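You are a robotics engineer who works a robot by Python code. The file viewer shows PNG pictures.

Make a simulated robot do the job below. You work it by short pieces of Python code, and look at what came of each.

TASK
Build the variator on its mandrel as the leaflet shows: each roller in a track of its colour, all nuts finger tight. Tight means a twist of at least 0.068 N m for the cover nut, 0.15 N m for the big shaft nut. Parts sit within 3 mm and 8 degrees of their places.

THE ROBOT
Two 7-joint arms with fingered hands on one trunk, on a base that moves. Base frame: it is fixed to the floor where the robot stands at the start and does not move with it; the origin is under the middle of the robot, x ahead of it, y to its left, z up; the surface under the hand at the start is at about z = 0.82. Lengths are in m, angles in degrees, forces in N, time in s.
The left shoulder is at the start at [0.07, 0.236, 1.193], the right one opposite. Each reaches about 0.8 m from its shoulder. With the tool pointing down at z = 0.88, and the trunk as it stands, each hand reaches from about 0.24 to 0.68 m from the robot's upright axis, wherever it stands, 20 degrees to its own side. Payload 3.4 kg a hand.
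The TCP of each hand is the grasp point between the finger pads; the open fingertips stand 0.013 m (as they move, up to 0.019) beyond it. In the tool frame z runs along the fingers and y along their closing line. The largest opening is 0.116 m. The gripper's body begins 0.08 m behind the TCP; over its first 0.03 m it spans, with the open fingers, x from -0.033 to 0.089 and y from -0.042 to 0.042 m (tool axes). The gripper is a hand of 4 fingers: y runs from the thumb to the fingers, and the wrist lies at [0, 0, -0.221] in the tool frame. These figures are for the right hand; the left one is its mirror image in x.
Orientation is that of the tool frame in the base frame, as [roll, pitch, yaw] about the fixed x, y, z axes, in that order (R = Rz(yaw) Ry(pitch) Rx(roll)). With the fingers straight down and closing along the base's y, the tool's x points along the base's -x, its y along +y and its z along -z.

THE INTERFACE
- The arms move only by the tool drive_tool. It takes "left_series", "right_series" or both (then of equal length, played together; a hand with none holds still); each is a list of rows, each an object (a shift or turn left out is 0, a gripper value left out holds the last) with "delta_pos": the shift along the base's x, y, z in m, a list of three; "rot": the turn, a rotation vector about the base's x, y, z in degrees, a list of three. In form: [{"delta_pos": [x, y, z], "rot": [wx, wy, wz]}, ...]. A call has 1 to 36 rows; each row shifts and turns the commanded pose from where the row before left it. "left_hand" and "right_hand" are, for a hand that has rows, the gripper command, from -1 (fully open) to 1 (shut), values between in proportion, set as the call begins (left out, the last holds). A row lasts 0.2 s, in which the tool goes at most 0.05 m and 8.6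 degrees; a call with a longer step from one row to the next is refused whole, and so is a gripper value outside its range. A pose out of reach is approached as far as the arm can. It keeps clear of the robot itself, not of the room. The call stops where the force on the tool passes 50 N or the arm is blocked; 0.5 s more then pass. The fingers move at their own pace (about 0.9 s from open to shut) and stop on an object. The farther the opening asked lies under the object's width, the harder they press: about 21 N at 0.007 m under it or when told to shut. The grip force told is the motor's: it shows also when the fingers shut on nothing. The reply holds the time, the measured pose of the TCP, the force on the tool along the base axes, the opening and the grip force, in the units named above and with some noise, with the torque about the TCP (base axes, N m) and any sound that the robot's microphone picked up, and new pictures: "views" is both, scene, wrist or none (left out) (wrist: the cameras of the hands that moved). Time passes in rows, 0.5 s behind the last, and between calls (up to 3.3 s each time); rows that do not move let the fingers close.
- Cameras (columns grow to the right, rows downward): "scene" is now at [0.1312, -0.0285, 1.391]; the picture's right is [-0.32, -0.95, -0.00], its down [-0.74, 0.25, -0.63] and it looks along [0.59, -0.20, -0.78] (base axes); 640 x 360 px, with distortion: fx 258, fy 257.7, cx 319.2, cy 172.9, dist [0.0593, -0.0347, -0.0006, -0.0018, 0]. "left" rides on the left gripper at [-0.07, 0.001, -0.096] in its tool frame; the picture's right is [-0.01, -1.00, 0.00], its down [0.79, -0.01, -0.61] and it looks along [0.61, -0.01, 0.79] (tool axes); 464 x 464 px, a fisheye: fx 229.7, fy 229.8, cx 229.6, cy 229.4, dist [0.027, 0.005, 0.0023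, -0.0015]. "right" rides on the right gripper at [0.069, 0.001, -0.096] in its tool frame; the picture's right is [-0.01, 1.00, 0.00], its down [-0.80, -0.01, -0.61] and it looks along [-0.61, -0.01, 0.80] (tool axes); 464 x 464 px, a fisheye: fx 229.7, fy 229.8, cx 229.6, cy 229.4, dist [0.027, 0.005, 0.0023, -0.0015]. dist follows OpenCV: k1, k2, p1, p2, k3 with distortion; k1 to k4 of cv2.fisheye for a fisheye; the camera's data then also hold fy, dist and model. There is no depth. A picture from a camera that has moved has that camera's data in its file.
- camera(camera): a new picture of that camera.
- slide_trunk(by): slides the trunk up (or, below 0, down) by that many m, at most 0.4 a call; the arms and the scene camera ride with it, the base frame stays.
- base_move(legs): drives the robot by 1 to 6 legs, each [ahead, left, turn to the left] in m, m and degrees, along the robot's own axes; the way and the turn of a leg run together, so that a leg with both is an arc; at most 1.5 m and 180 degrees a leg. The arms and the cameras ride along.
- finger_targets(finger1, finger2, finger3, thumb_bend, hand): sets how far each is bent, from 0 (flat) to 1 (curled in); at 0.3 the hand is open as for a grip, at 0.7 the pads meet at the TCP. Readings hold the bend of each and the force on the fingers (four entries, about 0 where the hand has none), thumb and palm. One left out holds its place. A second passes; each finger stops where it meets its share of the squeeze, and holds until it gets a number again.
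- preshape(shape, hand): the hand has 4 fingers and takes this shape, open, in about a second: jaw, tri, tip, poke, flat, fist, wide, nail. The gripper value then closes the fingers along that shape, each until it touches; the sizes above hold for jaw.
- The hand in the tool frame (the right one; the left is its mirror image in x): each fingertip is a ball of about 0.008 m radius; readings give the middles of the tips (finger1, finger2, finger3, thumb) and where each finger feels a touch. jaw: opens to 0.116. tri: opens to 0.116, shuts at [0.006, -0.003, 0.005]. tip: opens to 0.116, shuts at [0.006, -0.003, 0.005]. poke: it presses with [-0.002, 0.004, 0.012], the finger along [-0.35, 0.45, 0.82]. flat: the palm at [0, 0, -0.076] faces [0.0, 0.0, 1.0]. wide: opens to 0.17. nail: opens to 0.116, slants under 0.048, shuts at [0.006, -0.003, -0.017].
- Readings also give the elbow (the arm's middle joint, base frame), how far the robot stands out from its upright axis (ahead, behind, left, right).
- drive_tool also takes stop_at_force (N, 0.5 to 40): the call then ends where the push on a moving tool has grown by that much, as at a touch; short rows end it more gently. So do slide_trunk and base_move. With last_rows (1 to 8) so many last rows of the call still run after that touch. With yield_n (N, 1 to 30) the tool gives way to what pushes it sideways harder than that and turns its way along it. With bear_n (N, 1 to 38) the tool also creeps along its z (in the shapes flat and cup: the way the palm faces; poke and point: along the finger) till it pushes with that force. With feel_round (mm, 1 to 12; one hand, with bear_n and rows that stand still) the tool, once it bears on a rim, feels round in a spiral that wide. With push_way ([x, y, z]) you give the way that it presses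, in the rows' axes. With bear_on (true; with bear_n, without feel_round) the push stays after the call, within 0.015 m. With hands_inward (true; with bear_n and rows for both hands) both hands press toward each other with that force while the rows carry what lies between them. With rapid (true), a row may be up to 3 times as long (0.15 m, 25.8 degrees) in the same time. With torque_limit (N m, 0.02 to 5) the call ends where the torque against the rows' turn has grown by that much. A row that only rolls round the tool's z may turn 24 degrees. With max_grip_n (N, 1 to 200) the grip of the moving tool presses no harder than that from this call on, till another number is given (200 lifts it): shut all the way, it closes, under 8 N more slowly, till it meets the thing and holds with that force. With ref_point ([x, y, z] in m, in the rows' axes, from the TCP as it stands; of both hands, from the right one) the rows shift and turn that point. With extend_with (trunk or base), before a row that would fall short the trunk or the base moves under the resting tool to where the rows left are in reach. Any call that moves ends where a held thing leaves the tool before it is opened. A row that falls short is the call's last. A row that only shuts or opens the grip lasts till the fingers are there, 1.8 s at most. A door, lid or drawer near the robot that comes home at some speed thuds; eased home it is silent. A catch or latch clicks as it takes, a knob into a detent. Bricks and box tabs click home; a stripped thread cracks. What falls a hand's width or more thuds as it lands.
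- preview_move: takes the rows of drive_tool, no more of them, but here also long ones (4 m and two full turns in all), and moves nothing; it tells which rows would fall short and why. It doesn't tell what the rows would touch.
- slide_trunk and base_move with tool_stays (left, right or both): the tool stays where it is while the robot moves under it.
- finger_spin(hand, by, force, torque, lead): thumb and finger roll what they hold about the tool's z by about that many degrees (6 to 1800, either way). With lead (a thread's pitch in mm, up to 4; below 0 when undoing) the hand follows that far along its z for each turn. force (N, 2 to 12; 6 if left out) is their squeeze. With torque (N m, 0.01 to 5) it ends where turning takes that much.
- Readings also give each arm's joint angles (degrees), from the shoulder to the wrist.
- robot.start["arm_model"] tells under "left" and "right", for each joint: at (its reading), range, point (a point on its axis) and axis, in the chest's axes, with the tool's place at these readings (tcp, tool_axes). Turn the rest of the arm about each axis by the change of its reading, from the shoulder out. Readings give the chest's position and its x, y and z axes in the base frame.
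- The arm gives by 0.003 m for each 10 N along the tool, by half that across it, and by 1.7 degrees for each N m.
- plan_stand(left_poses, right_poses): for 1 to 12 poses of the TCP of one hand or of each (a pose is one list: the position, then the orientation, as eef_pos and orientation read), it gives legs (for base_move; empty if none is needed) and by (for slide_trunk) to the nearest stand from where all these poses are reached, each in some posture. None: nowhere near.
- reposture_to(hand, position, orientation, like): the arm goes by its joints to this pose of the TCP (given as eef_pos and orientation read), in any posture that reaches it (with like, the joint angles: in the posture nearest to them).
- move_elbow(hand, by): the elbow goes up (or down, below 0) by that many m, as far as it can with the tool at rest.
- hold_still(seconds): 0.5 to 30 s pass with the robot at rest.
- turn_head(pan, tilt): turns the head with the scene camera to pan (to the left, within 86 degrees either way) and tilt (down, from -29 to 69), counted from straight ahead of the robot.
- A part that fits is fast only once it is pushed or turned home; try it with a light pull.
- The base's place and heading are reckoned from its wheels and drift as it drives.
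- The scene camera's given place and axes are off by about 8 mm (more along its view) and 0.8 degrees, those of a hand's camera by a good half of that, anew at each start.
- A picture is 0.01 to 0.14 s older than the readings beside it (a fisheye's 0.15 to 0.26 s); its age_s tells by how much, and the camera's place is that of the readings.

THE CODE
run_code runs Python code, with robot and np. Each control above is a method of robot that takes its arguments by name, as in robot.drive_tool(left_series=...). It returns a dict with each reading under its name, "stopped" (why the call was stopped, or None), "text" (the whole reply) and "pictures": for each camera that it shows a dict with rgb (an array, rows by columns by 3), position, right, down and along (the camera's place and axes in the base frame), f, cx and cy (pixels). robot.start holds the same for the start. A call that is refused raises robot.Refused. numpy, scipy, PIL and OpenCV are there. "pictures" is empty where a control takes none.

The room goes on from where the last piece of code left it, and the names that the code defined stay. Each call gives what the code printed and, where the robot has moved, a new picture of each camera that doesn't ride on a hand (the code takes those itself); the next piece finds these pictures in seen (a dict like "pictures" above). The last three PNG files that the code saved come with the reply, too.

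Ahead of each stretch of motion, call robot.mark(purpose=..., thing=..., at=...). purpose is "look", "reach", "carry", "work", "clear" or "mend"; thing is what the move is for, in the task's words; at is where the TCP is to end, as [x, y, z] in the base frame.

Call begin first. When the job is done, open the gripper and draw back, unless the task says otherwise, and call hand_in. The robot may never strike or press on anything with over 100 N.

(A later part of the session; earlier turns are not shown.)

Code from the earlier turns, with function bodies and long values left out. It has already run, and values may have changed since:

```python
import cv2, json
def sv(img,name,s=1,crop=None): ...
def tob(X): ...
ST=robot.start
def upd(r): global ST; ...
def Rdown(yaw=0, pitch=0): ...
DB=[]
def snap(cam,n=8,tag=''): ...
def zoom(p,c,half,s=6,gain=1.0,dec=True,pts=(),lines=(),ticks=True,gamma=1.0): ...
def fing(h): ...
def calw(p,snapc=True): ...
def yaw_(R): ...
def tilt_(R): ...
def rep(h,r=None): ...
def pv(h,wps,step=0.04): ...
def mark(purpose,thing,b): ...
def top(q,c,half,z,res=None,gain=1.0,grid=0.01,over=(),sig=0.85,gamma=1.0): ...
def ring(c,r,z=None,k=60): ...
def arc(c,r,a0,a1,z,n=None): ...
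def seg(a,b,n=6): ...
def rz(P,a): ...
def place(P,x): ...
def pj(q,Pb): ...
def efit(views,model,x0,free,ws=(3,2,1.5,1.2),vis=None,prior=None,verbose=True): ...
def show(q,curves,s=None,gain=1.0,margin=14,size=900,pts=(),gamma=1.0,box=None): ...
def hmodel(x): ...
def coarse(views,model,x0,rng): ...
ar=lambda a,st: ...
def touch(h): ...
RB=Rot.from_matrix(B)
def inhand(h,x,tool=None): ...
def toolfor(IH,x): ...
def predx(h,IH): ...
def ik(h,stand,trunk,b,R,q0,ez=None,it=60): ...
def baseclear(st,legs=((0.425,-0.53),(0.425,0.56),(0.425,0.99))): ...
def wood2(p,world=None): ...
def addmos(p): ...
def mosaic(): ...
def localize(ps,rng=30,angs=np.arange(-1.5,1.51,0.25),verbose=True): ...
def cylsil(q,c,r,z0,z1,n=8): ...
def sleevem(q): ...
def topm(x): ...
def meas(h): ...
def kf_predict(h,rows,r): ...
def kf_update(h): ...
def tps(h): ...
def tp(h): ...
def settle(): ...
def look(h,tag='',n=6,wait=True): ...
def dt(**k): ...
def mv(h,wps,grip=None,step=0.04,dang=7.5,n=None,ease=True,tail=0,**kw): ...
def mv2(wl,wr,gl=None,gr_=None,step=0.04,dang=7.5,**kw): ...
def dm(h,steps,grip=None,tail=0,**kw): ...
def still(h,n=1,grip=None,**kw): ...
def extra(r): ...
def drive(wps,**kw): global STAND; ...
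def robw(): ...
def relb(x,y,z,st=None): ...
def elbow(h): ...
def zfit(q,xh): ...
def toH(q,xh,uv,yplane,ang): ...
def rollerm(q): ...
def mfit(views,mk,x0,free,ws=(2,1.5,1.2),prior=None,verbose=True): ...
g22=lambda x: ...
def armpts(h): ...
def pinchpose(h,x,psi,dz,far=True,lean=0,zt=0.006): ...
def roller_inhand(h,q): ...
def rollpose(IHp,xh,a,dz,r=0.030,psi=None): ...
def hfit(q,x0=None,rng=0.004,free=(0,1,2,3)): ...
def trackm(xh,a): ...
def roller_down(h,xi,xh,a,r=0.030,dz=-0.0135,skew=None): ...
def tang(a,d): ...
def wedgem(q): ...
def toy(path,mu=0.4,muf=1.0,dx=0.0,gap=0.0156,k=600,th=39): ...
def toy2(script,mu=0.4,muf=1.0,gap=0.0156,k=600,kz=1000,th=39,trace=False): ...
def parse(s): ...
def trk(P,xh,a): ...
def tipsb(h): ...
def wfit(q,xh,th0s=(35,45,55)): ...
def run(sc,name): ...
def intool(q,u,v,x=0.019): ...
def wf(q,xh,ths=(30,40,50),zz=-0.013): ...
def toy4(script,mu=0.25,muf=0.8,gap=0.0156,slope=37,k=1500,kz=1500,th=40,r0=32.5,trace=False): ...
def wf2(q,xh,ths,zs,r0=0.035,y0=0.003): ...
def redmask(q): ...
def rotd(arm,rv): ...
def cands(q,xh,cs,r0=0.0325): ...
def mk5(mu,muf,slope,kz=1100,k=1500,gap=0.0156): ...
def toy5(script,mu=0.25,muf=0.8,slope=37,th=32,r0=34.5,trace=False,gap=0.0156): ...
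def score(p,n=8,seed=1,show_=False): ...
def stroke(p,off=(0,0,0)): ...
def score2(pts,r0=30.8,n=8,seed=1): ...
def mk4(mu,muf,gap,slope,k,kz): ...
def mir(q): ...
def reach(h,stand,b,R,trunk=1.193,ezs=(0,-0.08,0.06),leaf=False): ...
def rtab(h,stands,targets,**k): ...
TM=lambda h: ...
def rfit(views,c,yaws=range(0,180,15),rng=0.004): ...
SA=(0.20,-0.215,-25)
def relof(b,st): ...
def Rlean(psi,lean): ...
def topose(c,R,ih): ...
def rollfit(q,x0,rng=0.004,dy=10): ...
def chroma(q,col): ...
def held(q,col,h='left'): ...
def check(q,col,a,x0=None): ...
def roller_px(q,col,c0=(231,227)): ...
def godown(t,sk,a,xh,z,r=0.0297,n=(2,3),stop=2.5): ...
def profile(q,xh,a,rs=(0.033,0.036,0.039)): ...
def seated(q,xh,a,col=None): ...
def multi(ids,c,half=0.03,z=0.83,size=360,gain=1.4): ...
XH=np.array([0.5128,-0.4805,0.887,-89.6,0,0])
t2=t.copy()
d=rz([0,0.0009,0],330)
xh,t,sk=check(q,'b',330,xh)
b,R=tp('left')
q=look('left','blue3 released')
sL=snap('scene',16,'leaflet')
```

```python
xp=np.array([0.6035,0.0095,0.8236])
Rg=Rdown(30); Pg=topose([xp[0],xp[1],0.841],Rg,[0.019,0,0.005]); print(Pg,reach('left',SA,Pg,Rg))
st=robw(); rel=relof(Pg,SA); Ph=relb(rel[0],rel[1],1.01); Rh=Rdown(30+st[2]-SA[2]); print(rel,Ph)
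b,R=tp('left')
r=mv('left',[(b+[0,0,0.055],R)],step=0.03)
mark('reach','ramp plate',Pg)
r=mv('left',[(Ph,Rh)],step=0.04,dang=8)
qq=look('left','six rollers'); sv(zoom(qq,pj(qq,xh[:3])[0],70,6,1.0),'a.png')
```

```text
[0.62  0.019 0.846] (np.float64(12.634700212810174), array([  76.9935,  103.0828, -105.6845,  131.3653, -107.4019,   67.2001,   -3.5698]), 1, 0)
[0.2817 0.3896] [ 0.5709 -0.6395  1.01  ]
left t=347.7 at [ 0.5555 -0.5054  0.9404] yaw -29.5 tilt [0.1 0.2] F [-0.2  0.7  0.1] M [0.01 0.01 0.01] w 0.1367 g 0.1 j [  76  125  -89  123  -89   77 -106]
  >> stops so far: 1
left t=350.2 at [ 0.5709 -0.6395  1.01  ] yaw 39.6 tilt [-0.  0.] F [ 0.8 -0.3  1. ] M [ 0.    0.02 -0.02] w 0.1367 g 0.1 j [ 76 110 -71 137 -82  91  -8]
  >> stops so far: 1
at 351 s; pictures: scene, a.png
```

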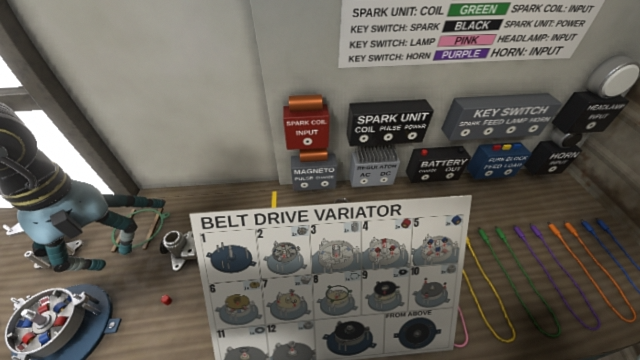

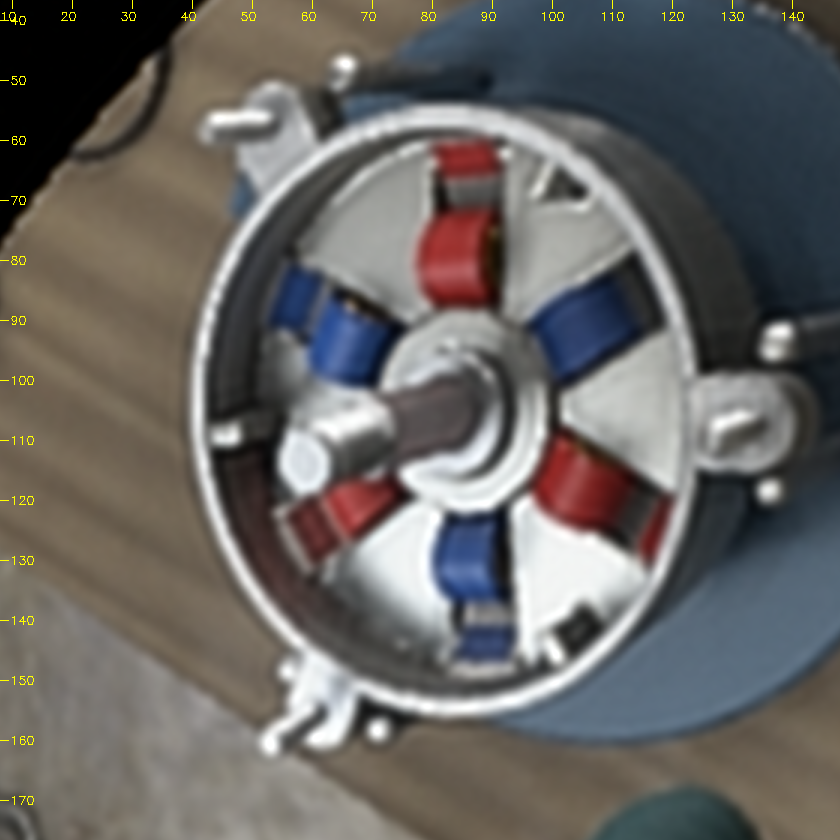

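```python
r=drive([(0.095,-0.67,-18),(0.095,-0.42,-22),SA])
r=upd(robot.finger_targets(hand='left',finger1=0.0,finger2=0.55,finger3=0.55))
settle(); s1=snap('scene',4); s2=snap('left',6,'ramp high'); localize([s1,s2]); rep('left'); fing('left')
sv(s2['rgb'],'a.png',2)
q=calw(s2); sv(top(q,xp,0.065,0.8236,gain=1.0),'b.png')
```

```text
legs [[-0.174, 0.23, -2.553], [-0.086, 0.235, -4.0], [0.015, 0.23, -3.0]] now [  0.193   -0.2127 -24.4466] stand 8 STOP None
  >> stops so far: 1
coarse [ 0.9375  0.002  -0.016  -0.25  ]
stand 8 fine [-0.35  1.08  0.11  1.03] n 75433 resid 0.27 OFF mm/deg [ -1.9 -14.1] -1.39
left t=357.9 at [0.6129 0.0059 1.0099] yaw 30.0 tilt [-0.  -0.2] F [-0.5 -0.1  0.1] M [0.   0.   0.03] w 0.1698 g 0.1 j [ 76 111 -71 137 -82  91  -8]
left fingers w 0.1698 bend [0.0, 0.55, 0.55, 0.0] tips [[-0.019, 0.0911, -0.0106], [0.0188, 0.0294, 0.0055], [0.0193, -0.0294, 0.0054], [-0.0198, -0.0915, -0.0118]] ff [0.0, 0.1, 0.0, 0.0, 0.0, 0.1]
at 358 s; pictures: scene, a.png, b.png
```

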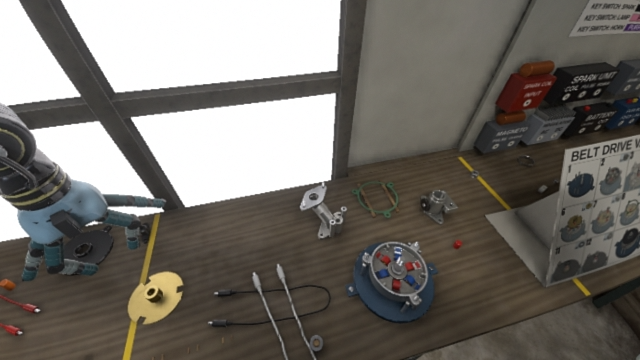

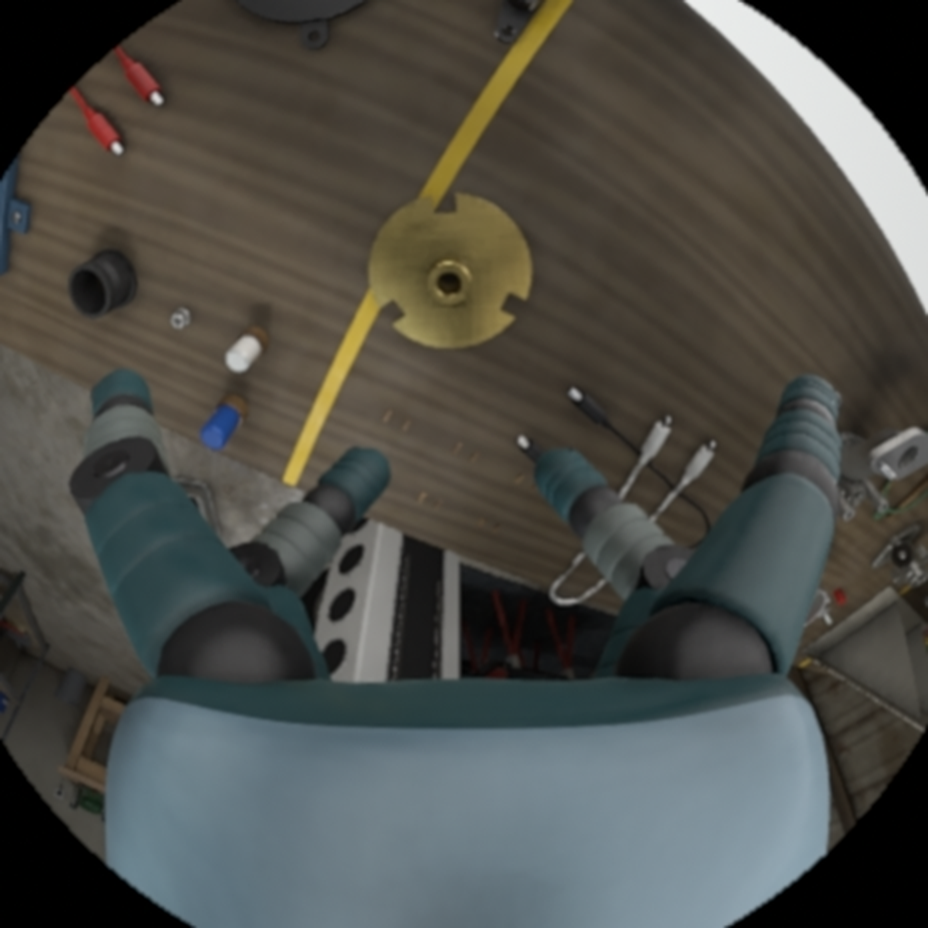

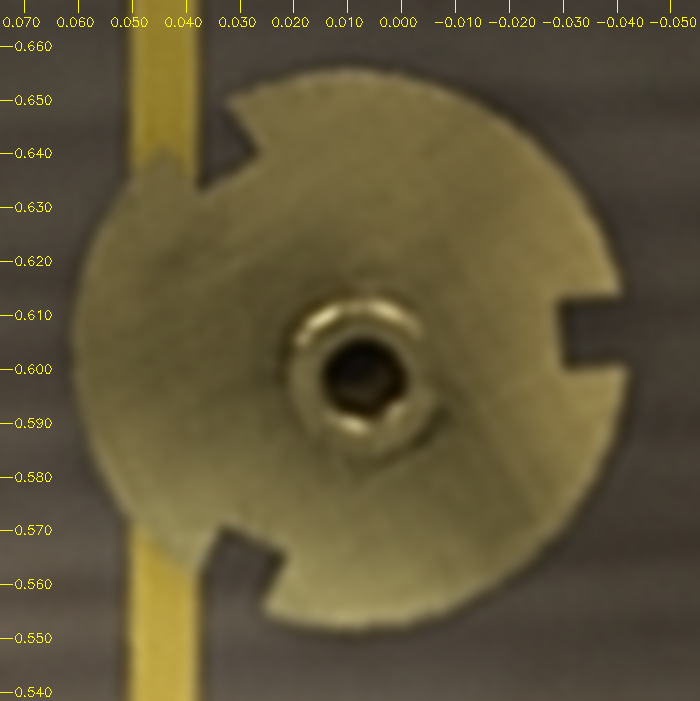

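```python
PP=[0.0515,0.0066,0.039,0.0120,0.0066,0.024]
def platem(x,hub=True):
    Ro,w,rn,rh,rb,hh=x[6:12] if len(x)>6 else PP
    g=np.degrees(np.arcsin(w/Ro)); L=[]
    for a in (0,120,240):
        L.append(arc((0,0),Ro,a+g+2,a+120-g-2,0,36))
        L+= [rz(seg((rn+0.001,s*w,0),(Ro-0.002,s*w,0),8),a) for s in (-1,1)]+[rz(seg((rn,-w+0.001,0),(rn,w-0.001,0),7),a)]
    if hub: L+=[arc((0,0),rh,0,360,hh,36),arc((0,0),rb,0,360,hh,24)]
    return [place(P,x) for P in L]
vs=[q]+[calw(DB[i]) for i in (0,22,126,127,s1['id'])]
x0=np.r_[0.6037,0.0095,0.8236,34,0,0,PP]
x1=efit([q],lambda x:platem(x,False),x0,[0,1,3,6,7,8])
x2=efit(vs,lambda x:platem(x),x1,[0,1,2,3,6,7,8,9,10,11],ws=(2,1.5,1.2))
sv(np.hstack([show(v,platem(x2),size=450) for v in vs[:3]]),'a.png')
```

```text
fit [0.6037, 0.0097, 0.8236, 33.8418, 0.0, 0.0, 0.0515, 0.0066, 0.0393, 0.012, 0.0066, 0.024] n 176 med px 0.11 sd [0.11, 0.11, 0.17, 0.1, 0.13, 0.23]
fit [0.6042, 0.0094, 0.8232, 33.9516, 0.0, 0.0, 0.0516, 0.0066, 0.0393, 0.0128, 0.0067, 0.0229] n 1418 med px 0.15 sd [0.09, 0.07, 0.17, 0.14, 0.07, 0.11, 0.16, 0.15, 0.16, 0.28]
at 358 s; pictures: a.png
```

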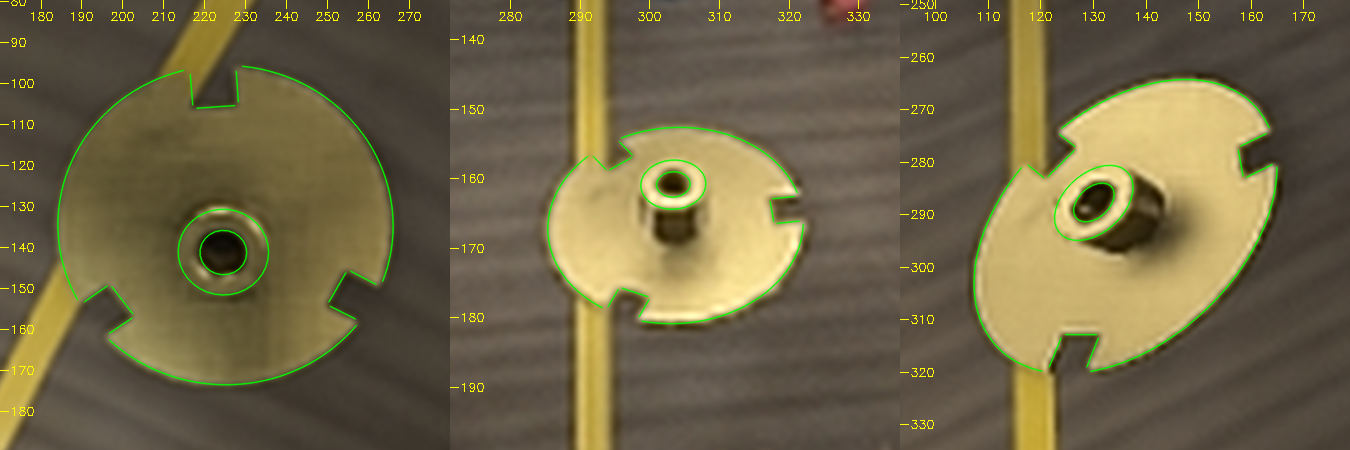

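```python
PP=[0.0516,0.0066,0.0393,0.0126,0.0067,0.0229]
xp=np.r_[x1[:2],0.8233,33.9,0,0]
Rg=Rdown(33.9); Pg=topose([xp[0],xp[1],0.838],Rg,[0.019,0,0.0055])
mark('reach','ramp plate',Pg)
r=mv('left',[(Pg+[0,0,0.028],Rg)],step=0.04)
q=look('left','ramp hover')
xp=efit([q],lambda x:platem(x,False),xp,[0,1,2,3],ws=(3,2,1.5))
print(np.round(inhand('left',xp)[0]*1e3,1)); fing('left')
sv(show(q,platem(xp),size=800),'a.png')
```

```text
left t=359.4 at [0.6195 0.0203 0.8715] yaw 33.9 tilt [-0.  0.] F [ 0.5 -0.5 -0.5] M [-0.04  0.02  0.01] w 0.1708 g 0.0 j [  62  106  -88  131 -102   66   -4]
  >> stops so far: 1
fit [0.6047, 0.0094, 0.8242, 33.9907, 0.0, 0.0] n 170 med px 0.15 sd [0.11, 0.1, 0.2, 0.16]
[20.1 -1.9 45.9]
left fingers w 0.1708 bend [0.0, 0.55, 0.55, 0.0] tips [[-0.0193, 0.0944, -0.0133], [0.0188, 0.0294, 0.0055], [0.0193, -0.0294, 0.0054], [-0.0198, -0.0915, -0.0118]] ff [0.1, 0.0, 0.1, 0.0, 0.1, 0.0]
at 360 s; pictures: scene, a.png
```

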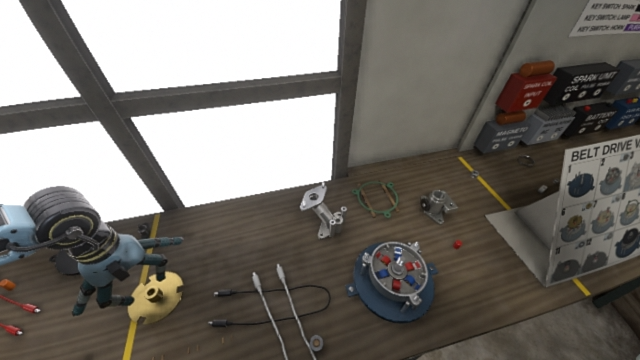

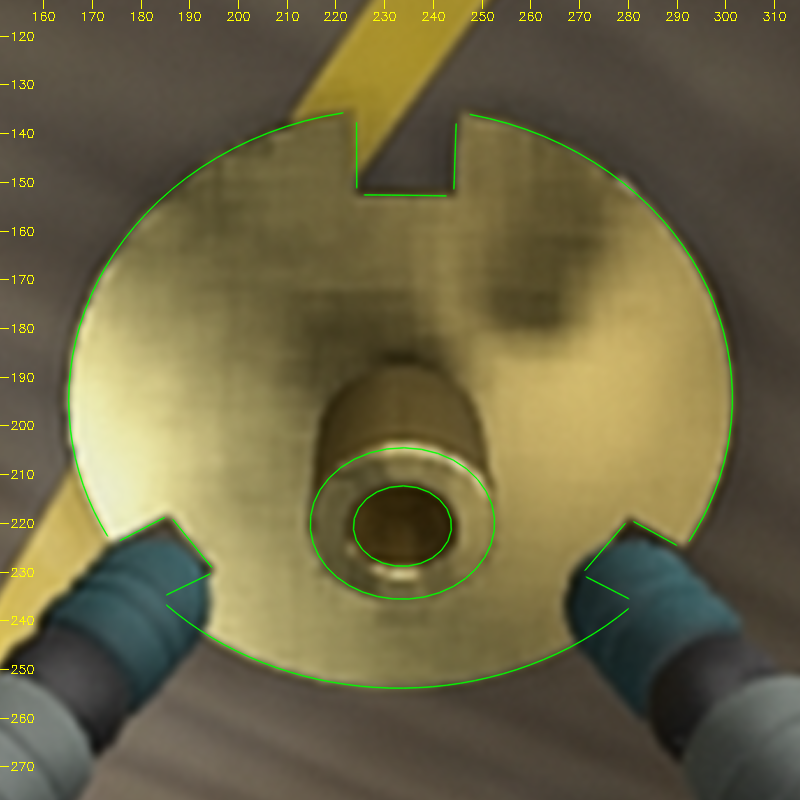

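```python
def dtool(h,v):
    b,R=tp(h); return (RB*R).apply(v)
d=dtool('left',[0.0004,-0.0007,0.0262])
r=dm('left',[(d,0,3)],stop_at_force=4)
q=look('left','ramp down')
xp=efit([q],lambda x:platem(x,False),xp,[0,1,2,3],ws=(3,2,1.5))
print(np.round(inhand('left',xp)[0]*1e3,1)); fing('left')
sv(show(q,platem(xp),size=800),'a.png')
```

```text
left t=361.5 at [0.6204 0.0212 0.844 ] yaw 33.9 tilt [0.2 0.2] F [ 0.1 -0.2  0. ] M [-0.01 -0.02 -0.01] w 0.1708 g 0.1 j [  60  103  -90  129 -105   63   -2]
  >> stops so far: 1
fit [0.6048, 0.0099, 0.8235, 33.6857, 0.0, 0.0] n 167 med px 0.16 sd [0.11, 0.09, 0.16, 0.21]
[18.4 -0.5 21.8]
left fingers w 0.1708 bend [0.0, 0.55, 0.55, 0.0] tips [[-0.0193, 0.0944, -0.0133], [0.0188, 0.0294, 0.0055], [0.0193, -0.0294, 0.0054], [-0.0198, -0.0915, -0.0118]] ff [0.1, 0.0, 0.0, 0.1, 0.0, 0.0]
at 362 s; pictures: scene, a.png
```

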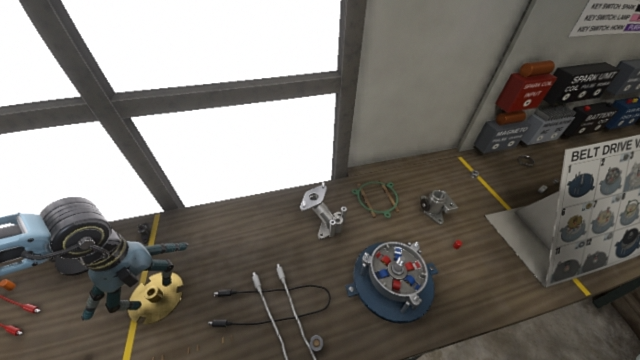

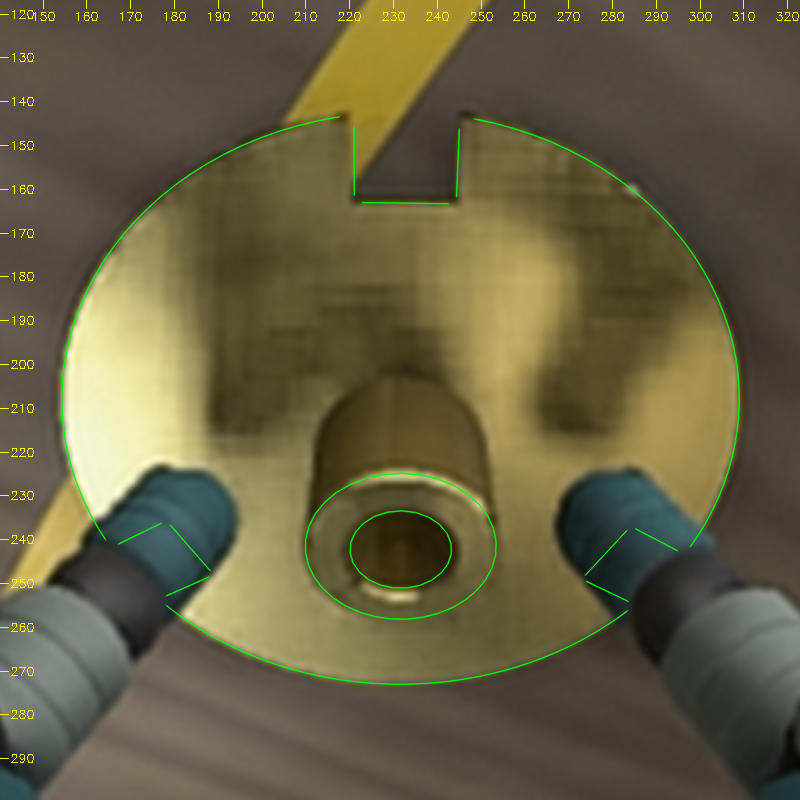

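```python
r=upd(robot.finger_targets(hand='left',finger2=0.70,finger3=0.70)); fing('left')
ff=ST['left_finger forces']
if min(ff[1:3])>3:
    mark('carry','ramp plate',[0.532,-0.481,0.90])
    r=dm('left',[([0,0,0.008],0,2),([0,0,0.03],0,2)])
    IHp=inhand('left',xp,(q_tool:=(tp('left')[0]-[0,0,0.038],tp('left')[1])))
    q=look('left','ramp lifted'); fing('left'); touch('left')
    x=predx('left',IHp)
    x=efit([q],platem,x,[0,1,2,3,4,5],ws=(3,2,1.5))
    IHp=inhand('left',x); print(np.round(IHp[0]*1e3,1))
    sv(show(q,platem(x),size=800),'a.png')
```

```text
left fingers w 0.1708 bend [0.0, 0.63, 0.62, 0.0] tips [[-0.0193, 0.0944, -0.0133], [0.0188, 0.0182, 0.0062], [0.0193, -0.0197, 0.0078], [-0.0198, -0.0915, -0.0118]] ff [0.0, 4.4, 4.7, 0.0, 0.0, 0.0]
left t=364.6 at [0.6198 0.0205 0.8834] yaw 33.8 tilt [0.2 0.2] F [ 0.4 -0.5 -3.3] M [-0.02 -0.01 -0.04] w 0.1708 g 4.2 j [ 64 108 -86 132 -99  69  -5]
  >> stops so far: 1
left fingers w 0.1708 bend [0.0, 0.63, 0.62, 0.0] tips [[-0.0193, 0.0944, -0.0133], [0.0188, 0.0182, 0.0062], [0.0193, -0.0197, 0.0078], [-0.0198, -0.0915, -0.0118]] ff [0.1, 4.2, 4.1, 0.0, 0.1, 0.0]
touch [None, [0.0173, 0.0123, 0.007], [0.0187, -0.0127, 0.0076], None] meanF [-0.1   0.03 -2.07]
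fit [0.605, 0.01, 0.8603, 32.8671, -0.8322, 0.0068] n 215 med px 0.21 sd [0.13, 0.15, 0.25, 0.2, 0.26, 0.3]
[18.4 -0.6 23.5]
at 365 s; pictures: scene, a.png
```

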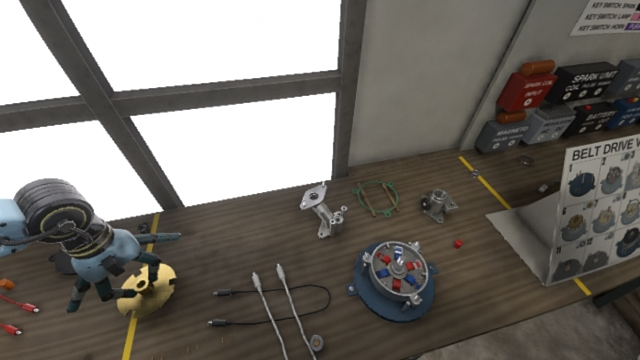

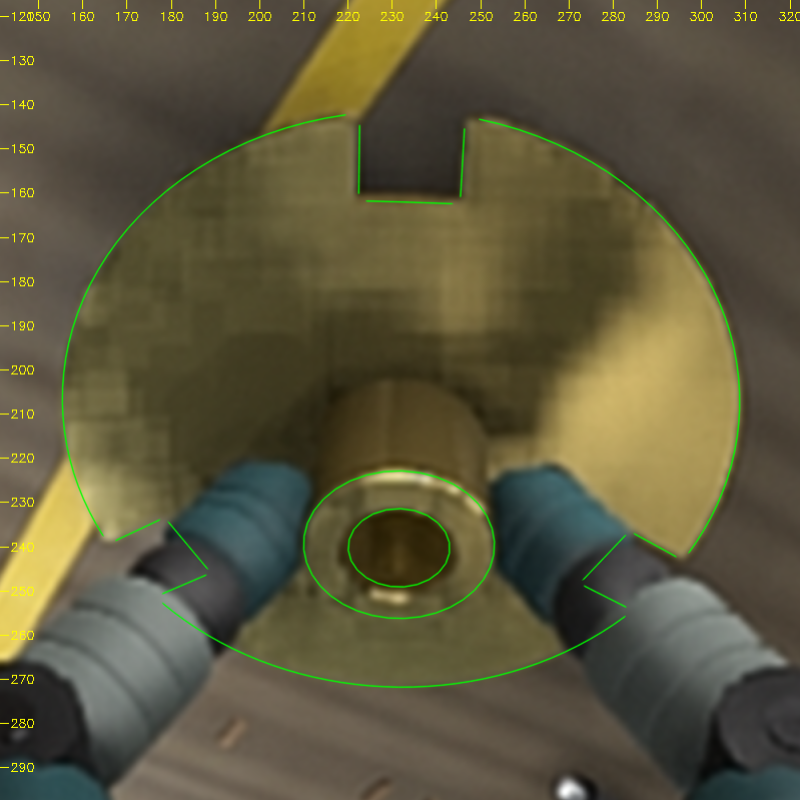

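```python
r=upd(robot.finger_targets(hand='left',finger2=0.78,finger3=0.78)); fing('left')
q=look('left','ramp firm',wait=False)
x=efit([q],platem,x,[0,1,2,3,4,5],ws=(2,1.5)); IHp=inhand('left',x); print(np.round(IHp[0]*1e3,1))
xt=np.r_[XH[0],XH[1],0.919+0.003+0.012,XH[3]+90,0,0]
Pd,Rd=toolfor(IHp,xt); print(Pd,yaw_(Rd),tilt_(Rd))
b,R=tp('left')
W=[((0.625,0.0,0.96),R),((0.62,-0.10,0.99),Rdown(25)),((0.55,-0.28,1.0),Rdown(12)),(Pd+[0,0.03,0.035],Rd),(Pd,Rd)]
pv('left',W)
```

```text
left fingers w 0.1708 bend [0.0, 0.63, 0.62, 0.0] tips [[-0.0193, 0.0944, -0.0133], [0.0193, 0.0167, 0.0067], [0.0193, -0.0179, 0.0076], [-0.0198, -0.0915, -0.0118]] ff [0.0, 6.0, 6.0, 0.0, 0.0, 0.0]
fit [0.6051, 0.0099, 0.8602, 32.2363, -0.6539, -0.0691] n 211 med px 0.19 sd [0.13, 0.14, 0.25, 0.16, 0.23, 0.3]
[18.5 -0.7 23.6]
[ 0.531  -0.4794  0.9577] 1.9656949785337525 [0.424  0.5293]
preview left : every row is in reach
at 366 s; pictures: scene
```

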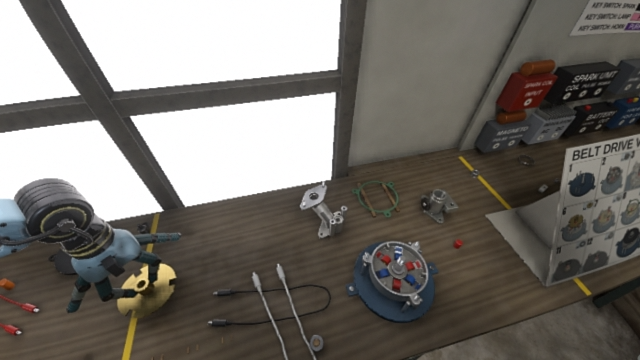

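```python
mark('carry','ramp plate',Pd-[0,0,0.053])
r=mv('left',W,step=0.035,dang=6)
q=look('left','ramp over shaft'); fing('left')
def hid_disc(q,P,c,R_):
    o=tob(q['position']); t=(c[2]-o[2])/(P[:,2]-o[2]); I=o+(P-o)*t[:,None]
    return (t<1)&(np.hypot(I[:,0]-c[0],I[:,1]-c[1])<R_)
def hfit_occ(q,x0,c,R_,rng=0.003,free=(0,1,2,3)):
    full=hmodel(x0); keep=[~hid_disc(q,P,c,R_+0.004) for P in full]
    def segs(k):
        idx=np.nonzero(k)[0]; return [s for s in np.split(idx,np.nonzero(np.diff(idx)>1)[0]+1) if len(s)>=4]
    S=[segs(k) for k in keep]
    m=lambda x:[P[s] for P,ss in zip(hmodel(x),S) for s in ss]
    x1=coarse([q],m,x0,{0:ar(rng,0.001),1:ar(rng,0.001)}) if rng else x0
    return efit([q],m,x1,list(free),ws=(2,1.5,1.2)),m
x=efit([q],platem,predx('left',IHp),[0,1,2,3,4,5],ws=(3,2,1.5)); IHp=inhand('left',x); print(np.round(IHp[0]*1e3,1))
xh,m=hfit_occ(q,XH,x,0.0516)
print('plate - housing mm',np.round((x[:3]-xh[:3])*1e3,1),'yaw',x[3]-(xh[3]+90))
sv(show(q,platem(x)+m(xh),size=900,margin=25),'a.png')
```

```text
left t=370.8 at [ 0.531  -0.4794  0.9577] yaw 2.0 tilt [0.4 0.5] F [-1.2 -0.4 -2.5] M [-0.01 -0.03  0.  ] w 0.1709 g 5.9 j [  82    0  -84   82 -100   95   18]
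  >> stops so far: 1
left fingers w 0.1709 bend [0.0, 0.63, 0.62, 0.0] tips [[-0.0193, 0.0944, -0.0133], [0.0193, 0.0167, 0.0067], [0.0193, -0.0179, 0.0076], [-0.0198, -0.0915, -0.0118]] ff [0.1, 6.1, 5.9, 0.0, 0.0, 0.1]
fit [0.5141, -0.4806, 0.9323, -1.5186, -0.0517, 0.2729] n 224 med px 0.17 sd [0.12, 0.07, 0.17, 0.15, 0.18, 0.19]
[18.2 -0.4 24. ]
fit [0.5112, -0.4804, 0.8873, -89.7249, 0.0, 0.0] n 112 med px 0.31 sd [0.18, 0.23, 0.6, 0.18]
plate - housing mm [ 2.8 -0.2 45. ] yaw -1.7937071601610066
at 371 s; pictures: scene, a.png
```

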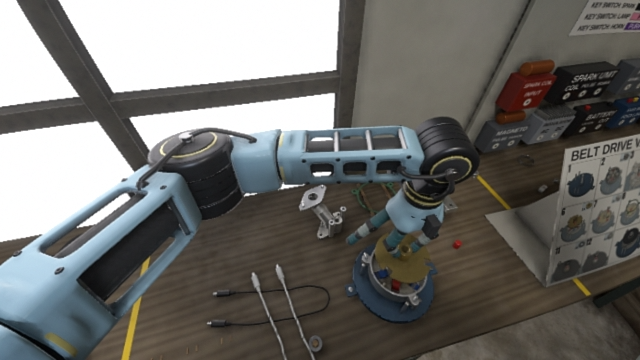

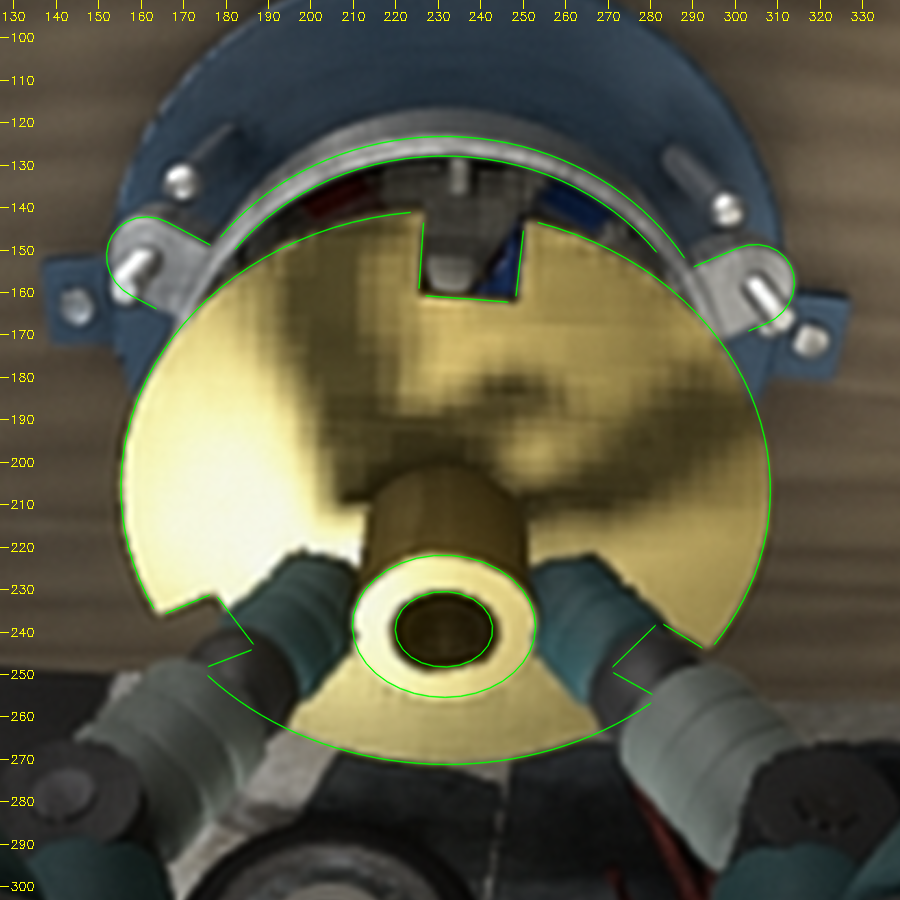

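```python
def corr(h,c,d,yaw,n=2,**kw):
    """move the held part's point c by d and turn it about the vertical through c"""
    b,R=tp(h); arm=b-np.asarray(c[:3]); dd=np.asarray(d)+rz(arm,yaw)-arm
    return dm(h,[(dd,yaw,n)],**kw)
def pcheck(tag,xh0,rng=0.002):
    global IHp
    q=look('left',tag)
    x=efit([q],platem,predx('left',IHp),[0,1,2,3,4,5],ws=(3,2,1.5)); IHp=inhand('left',x); print('in hand',np.round(IHp[0]*1e3,1))
    xh,m=hfit_occ(q,xh0,x,0.0516,rng)
    print('plate - housing mm',np.round((x[:3]-xh[:3])*1e3,1),'yaw %.2f'%(x[3]-(xh[3]+90)),'tilt',np.round(x[4:6],1))
    sv(show(q,platem(x)+m(xh),size=900,margin=25),'a.png'); touch('left')
    return q,x,xh
r=corr('left',x,[-0.0026,0.0001,-0.007],1.8,n=3)
q,x,xh=pcheck('ramp 2',xh)
```

```text
left t=372.6 at [ 0.5294 -0.479   0.9494] yaw 3.9 tilt [0.4 0.5] F [ 0.1  0.  -2.4] M [ 0.   -0.04  0.01] w 0.1709 g 6.4 j [  81    0  -85   82 -100   95   20]
  >> stops so far: 1
fit [0.512, -0.4807, 0.9251, 0.0906, 0.0675, 0.1225] n 220 med px 0.19 sd [0.12, 0.07, 0.18, 0.14, 0.19, 0.19]
in hand [18.1 -0.5 24. ]
fit [0.5121, -0.4801, 0.8862, -89.6144, 0.0, 0.0] n 109 med px 0.42 sd [0.17, 0.2, 0.52, 0.17]
plate - housing mm [-0.1 -0.5 38.9] yaw -0.30 tilt [0.1 0.1]
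touch [None, [0.0178, 0.0119, 0.0073], [0.0184, -0.0125, 0.0068], None] meanF [-0.09  0.07 -2.04]
at 373 s; pictures: scene, a.png
```

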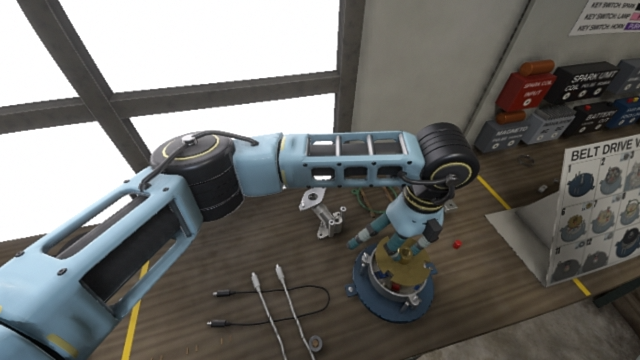

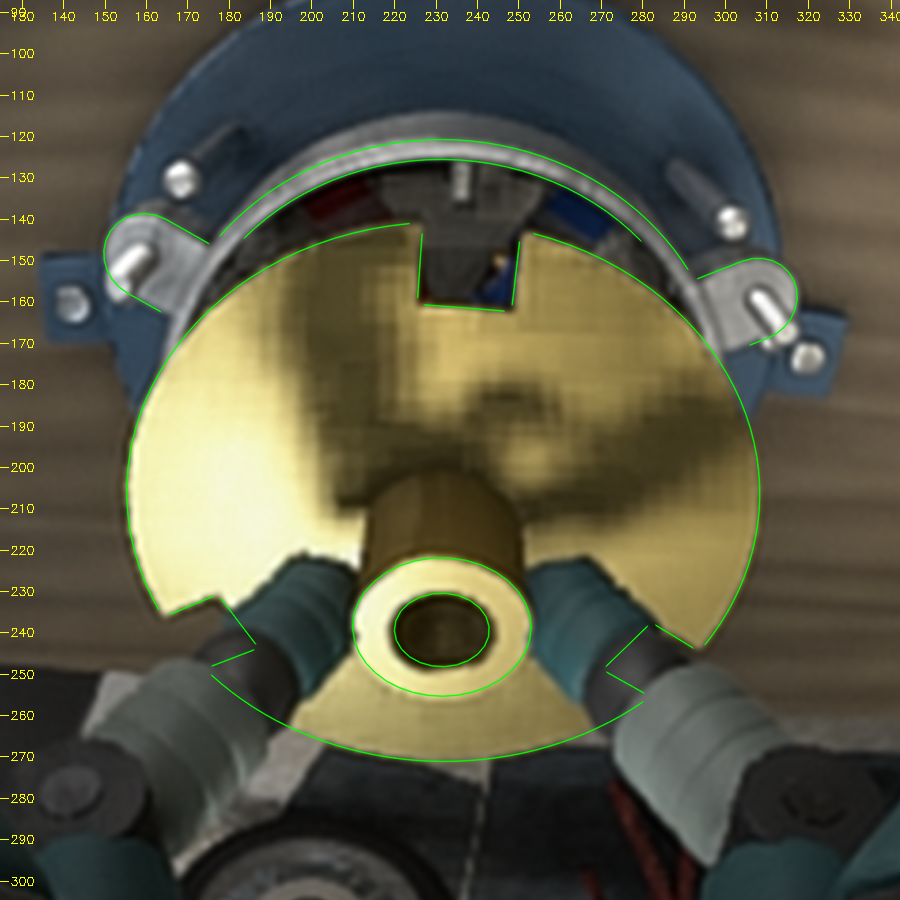

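```python
r=dm('left',[([0,0.0004,-0.002],0.3,1),([0,0,-0.008],0,4),([0,0,-0.015],0,4)],stop_at_force=2.5)
q,x,xh=pcheck('ramp 3',xh); fing('left')
```

```text
left t=375.4 at [ 0.5298 -0.4789  0.9243] yaw 4.0 tilt [0.5 0.6] F [ 1.1 -0.2 -0.9] M [ 0.   -0.04  0.  ] w 0.1709 g 6.4 j [  79    0  -87   82 -102   92   20]
  >> stops so far: 1
fit [0.5129, -0.4801, 0.9018, -0.1506, 1.1813, -1.8888] n 212 med px 0.33 sd [0.2, 0.12, 0.25, 0.21, 0.29, 0.33]
in hand [16.8 -0.2 22.8]
fit [0.5121, -0.4802, 0.8862, -89.9344, 0.0, 0.0] n 87 med px 0.36 sd [0.17, 0.23, 0.43, 0.16]
plate - housing mm [ 0.9  0.1 15.6] yaw -0.22 tilt [ 1.2 -1.9]
touch [None, [0.0183, 0.012, 0.0066], [0.0187, -0.0125, 0.0068], None] meanF [ 0.31 -0.18 -2.34]
left fingers w 0.1709 bend [0.0, 0.63, 0.62, 0.0] tips [[-0.0193, 0.0944, -0.0133], [0.0193, 0.0167, 0.0067], [0.0193, -0.0179, 0.0076], [-0.0198, -0.0915, -0.0118]] ff [0.0, 6.2, 6.1, 0.0, 0.1, 0.1]
at 376 s; pictures: scene, a.png
```

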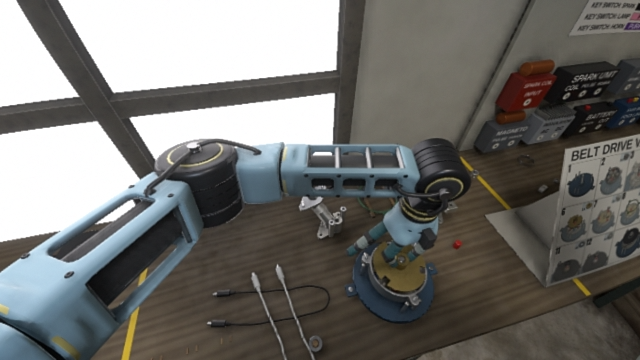

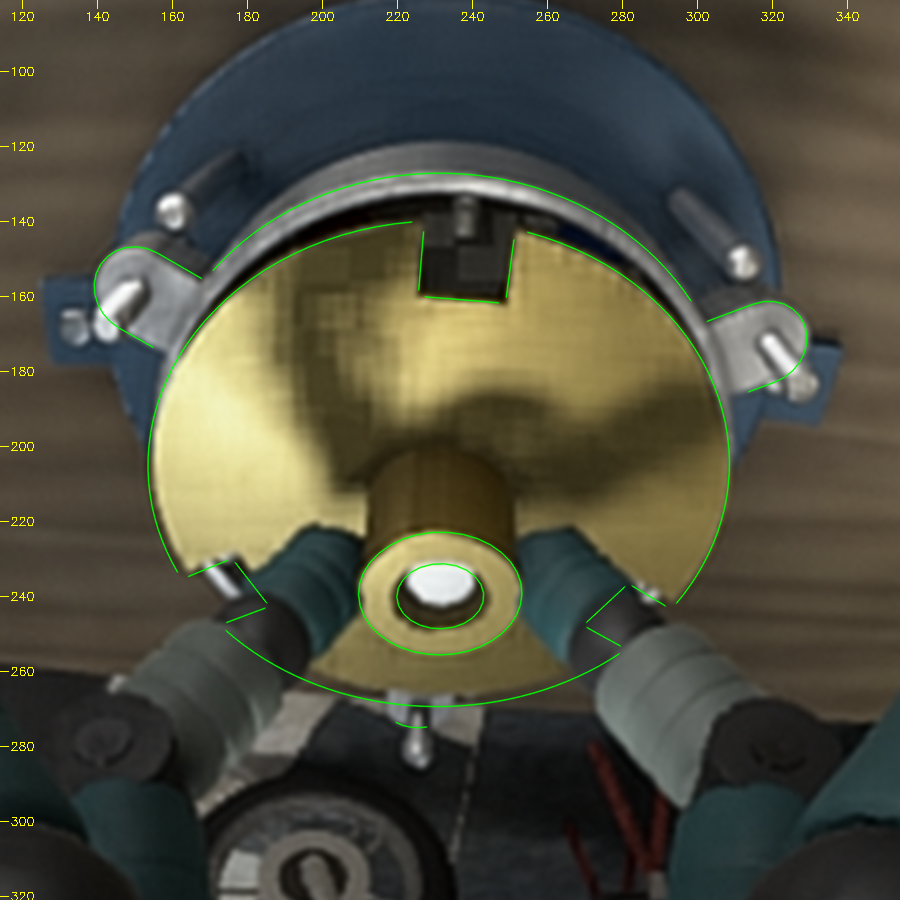

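```python
r=dm('left',[([-0.0003,0,-0.012],0,3),([0,0,-0.009],0,5)],stop_at_force=3.0)
q=look('left','ramp 4'); fing('left'); touch('left')
x=efit([q],platem,predx('left',IHp),[0,1,2,3,4,5],ws=(2,1.5)); print('in hand',np.round(inhand('left',x)[0]*1e3,1))
sv(show(q,platem(x)[:1],size=900,box=ring(xh,0.07),margin=5),'a.png')
```

```text
left t=377.5 at [ 0.5306 -0.4796  0.9136] yaw 4.2 tilt [0.6 0.7] F [ 2.   0.9 -2.6] M [ 0.03 -0.07 -0.03] w 0.1709 g 6.2 j [  78    0  -88   81 -103   91   20] STOP: stopped in row 5 (left hand): the force on the tool changed by as much as was asked; the commanded pose now lies on the row's line, as far along as the tool got
  >> stops so far: 1
left fingers w 0.1709 bend [0.0, 0.63, 0.62, 0.0] tips [[-0.0193, 0.0944, -0.0133], [0.0184, 0.0167, 0.0071], [0.0193, -0.0179, 0.0076], [-0.0198, -0.0915, -0.0118]] ff [0.0, 6.0, 6.1, 0.0, 0.1, 0.1]
touch [None, [0.0175, 0.0131, 0.007], [0.0193, -0.0128, 0.0074], None] meanF [ 2.92  0.11 -3.05]
fit [0.5147, -0.4807, 0.8907, 0.2084, 0.8001, -1.0819] n 216 med px 0.24 sd [0.19, 0.07, 0.23, 0.12, 0.19, 0.2]
in hand [16.2 -0.2 22.7]
at 378 s; pictures: scene, a.png
```

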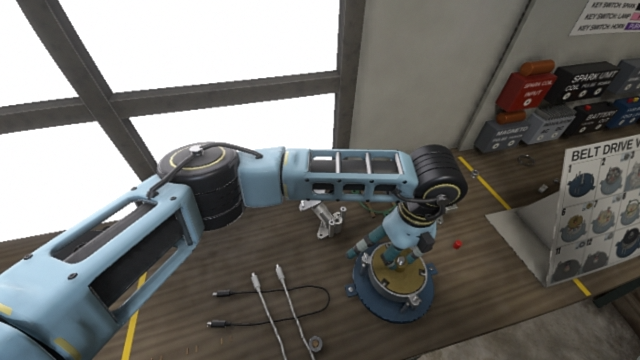

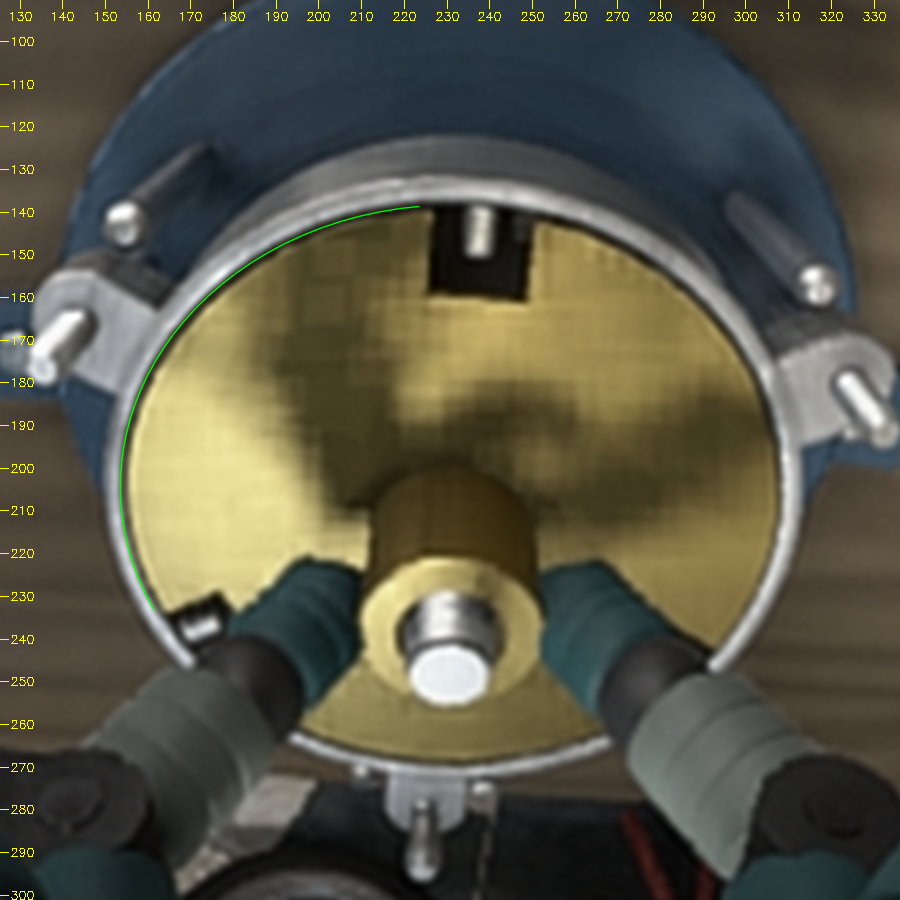

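```python
r=dm('left',[([0.0018,0,0],0,1),([0,0,-0.0095],0,5)],stop_at_force=4.0)
q=look('left','ramp 5'); fing('left'); touch('left')
x=efit([q],platem,predx('left',IHp),[0,1,2,3,4,5],ws=(2,1.5)); print('in hand',np.round(inhand('left',x)[0]*1e3,1))
sv(show(q,platem(x)[:1],size=900,box=ring(xh,0.07),margin=5),'a.png')
```

```text
left t=379.5 at [ 0.5324 -0.4796  0.9041] yaw 4.2 tilt [0.6 0.7] F [-0.4  1.5 -0.6] M [-0.01 -0.02  0.  ] w 0.1709 g 6.7 j [  77    0  -88   81 -103   90   20]
  >> stops so far: 1
left fingers w 0.1709 bend [0.0, 0.63, 0.62, 0.0] tips [[-0.0193, 0.0944, -0.0133], [0.018, 0.0164, 0.0071], [0.0193, -0.0179, 0.0076], [-0.0198, -0.0915, -0.0118]] ff [0.0, 6.5, 6.3, 0.0, 0.1, 0.1]
touch [None, [0.018, 0.0125, 0.0065], [0.0192, -0.0122, 0.0072], None] meanF [ 1.24  0.24 -0.44]
fit [0.5134, -0.4806, 0.8811, 0.2822, 0.3057, -0.3326] n 222 med px 0.22 sd [0.17, 0.07, 0.23, 0.13, 0.2, 0.21]
in hand [17.7 -0.3 23.8]
at 380 s; pictures: scene, a.png
```

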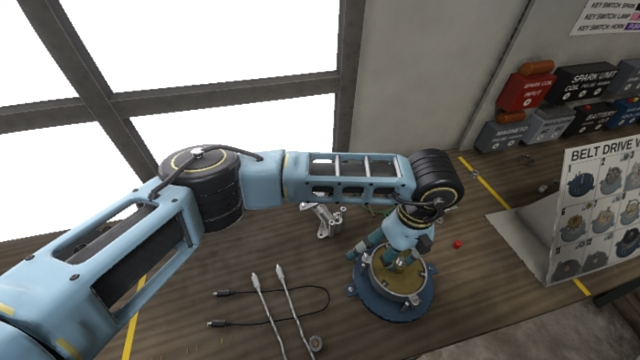

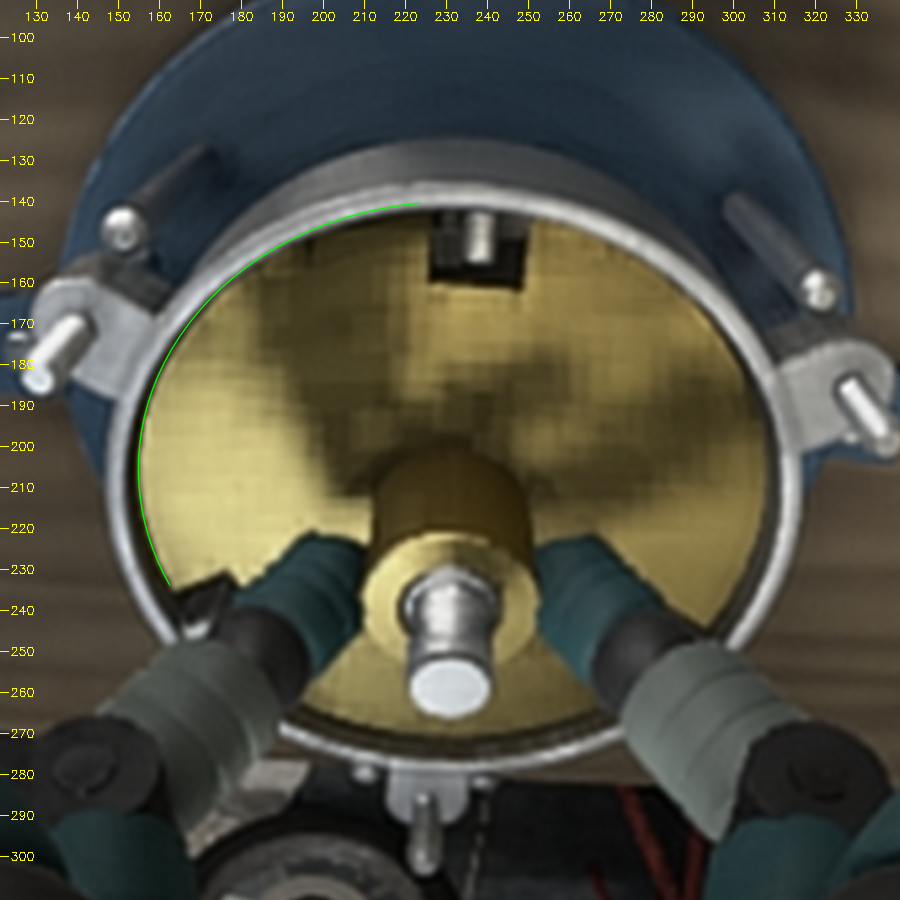

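```python
b,R=tp('left'); mark('clear','ramp plate',b+[0,0,0.05])
r=upd(robot.finger_targets(hand='left',finger2=0.56,finger3=0.56)); fing('left')
q=look('left','ramp released',n=12)
x=efit([q],platem,x,[0,1,2,3,4,5],ws=(2,1.5)); XP=x.copy()
sv(show(q,platem(x)[:1],size=900,box=ring(xh,0.07),margin=5),'a.png')
ims=[]
for i,c in ((110,(0.735,0.375)),(111,(0.735,0.375)),(109,(0.735,0.375)),(128,(0.505,0.655)),(129,(0.505,0.655)),(130,(0.505,0.655))):
    p=calw(DB[i]); a=pj(p,[c[0],c[1],0.826])[0]; im=zoom(p,a,26,8,1.0); cv2.putText(im,'%d %s'%(i,np.round(tob(p['position']),3)),(5,405),0,0.5,(0,255,255),1); ims.append(im)
sv(np.vstack([np.hstack(ims[:3]),np.hstack(ims[3:])]),'b.png')
```

```text
left fingers w 0.1709 bend [0.0, 0.56, 0.56, 0.0] tips [[-0.0193, 0.0944, -0.0133], [0.0193, 0.0283, 0.0049], [0.0194, -0.0279, 0.0054], [-0.0198, -0.0915, -0.0118]] ff [0.1, 0.0, 0.0, 0.0, 0.0, 0.0]
fit [0.5134, -0.4808, 0.8821, -0.4193, -0.3315, -0.0521] n 215 med px 0.28 sd [0.23, 0.1, 0.29, 0.18, 0.22, 0.18]
at 382 s; pictures: scene, a.png, b.png
```

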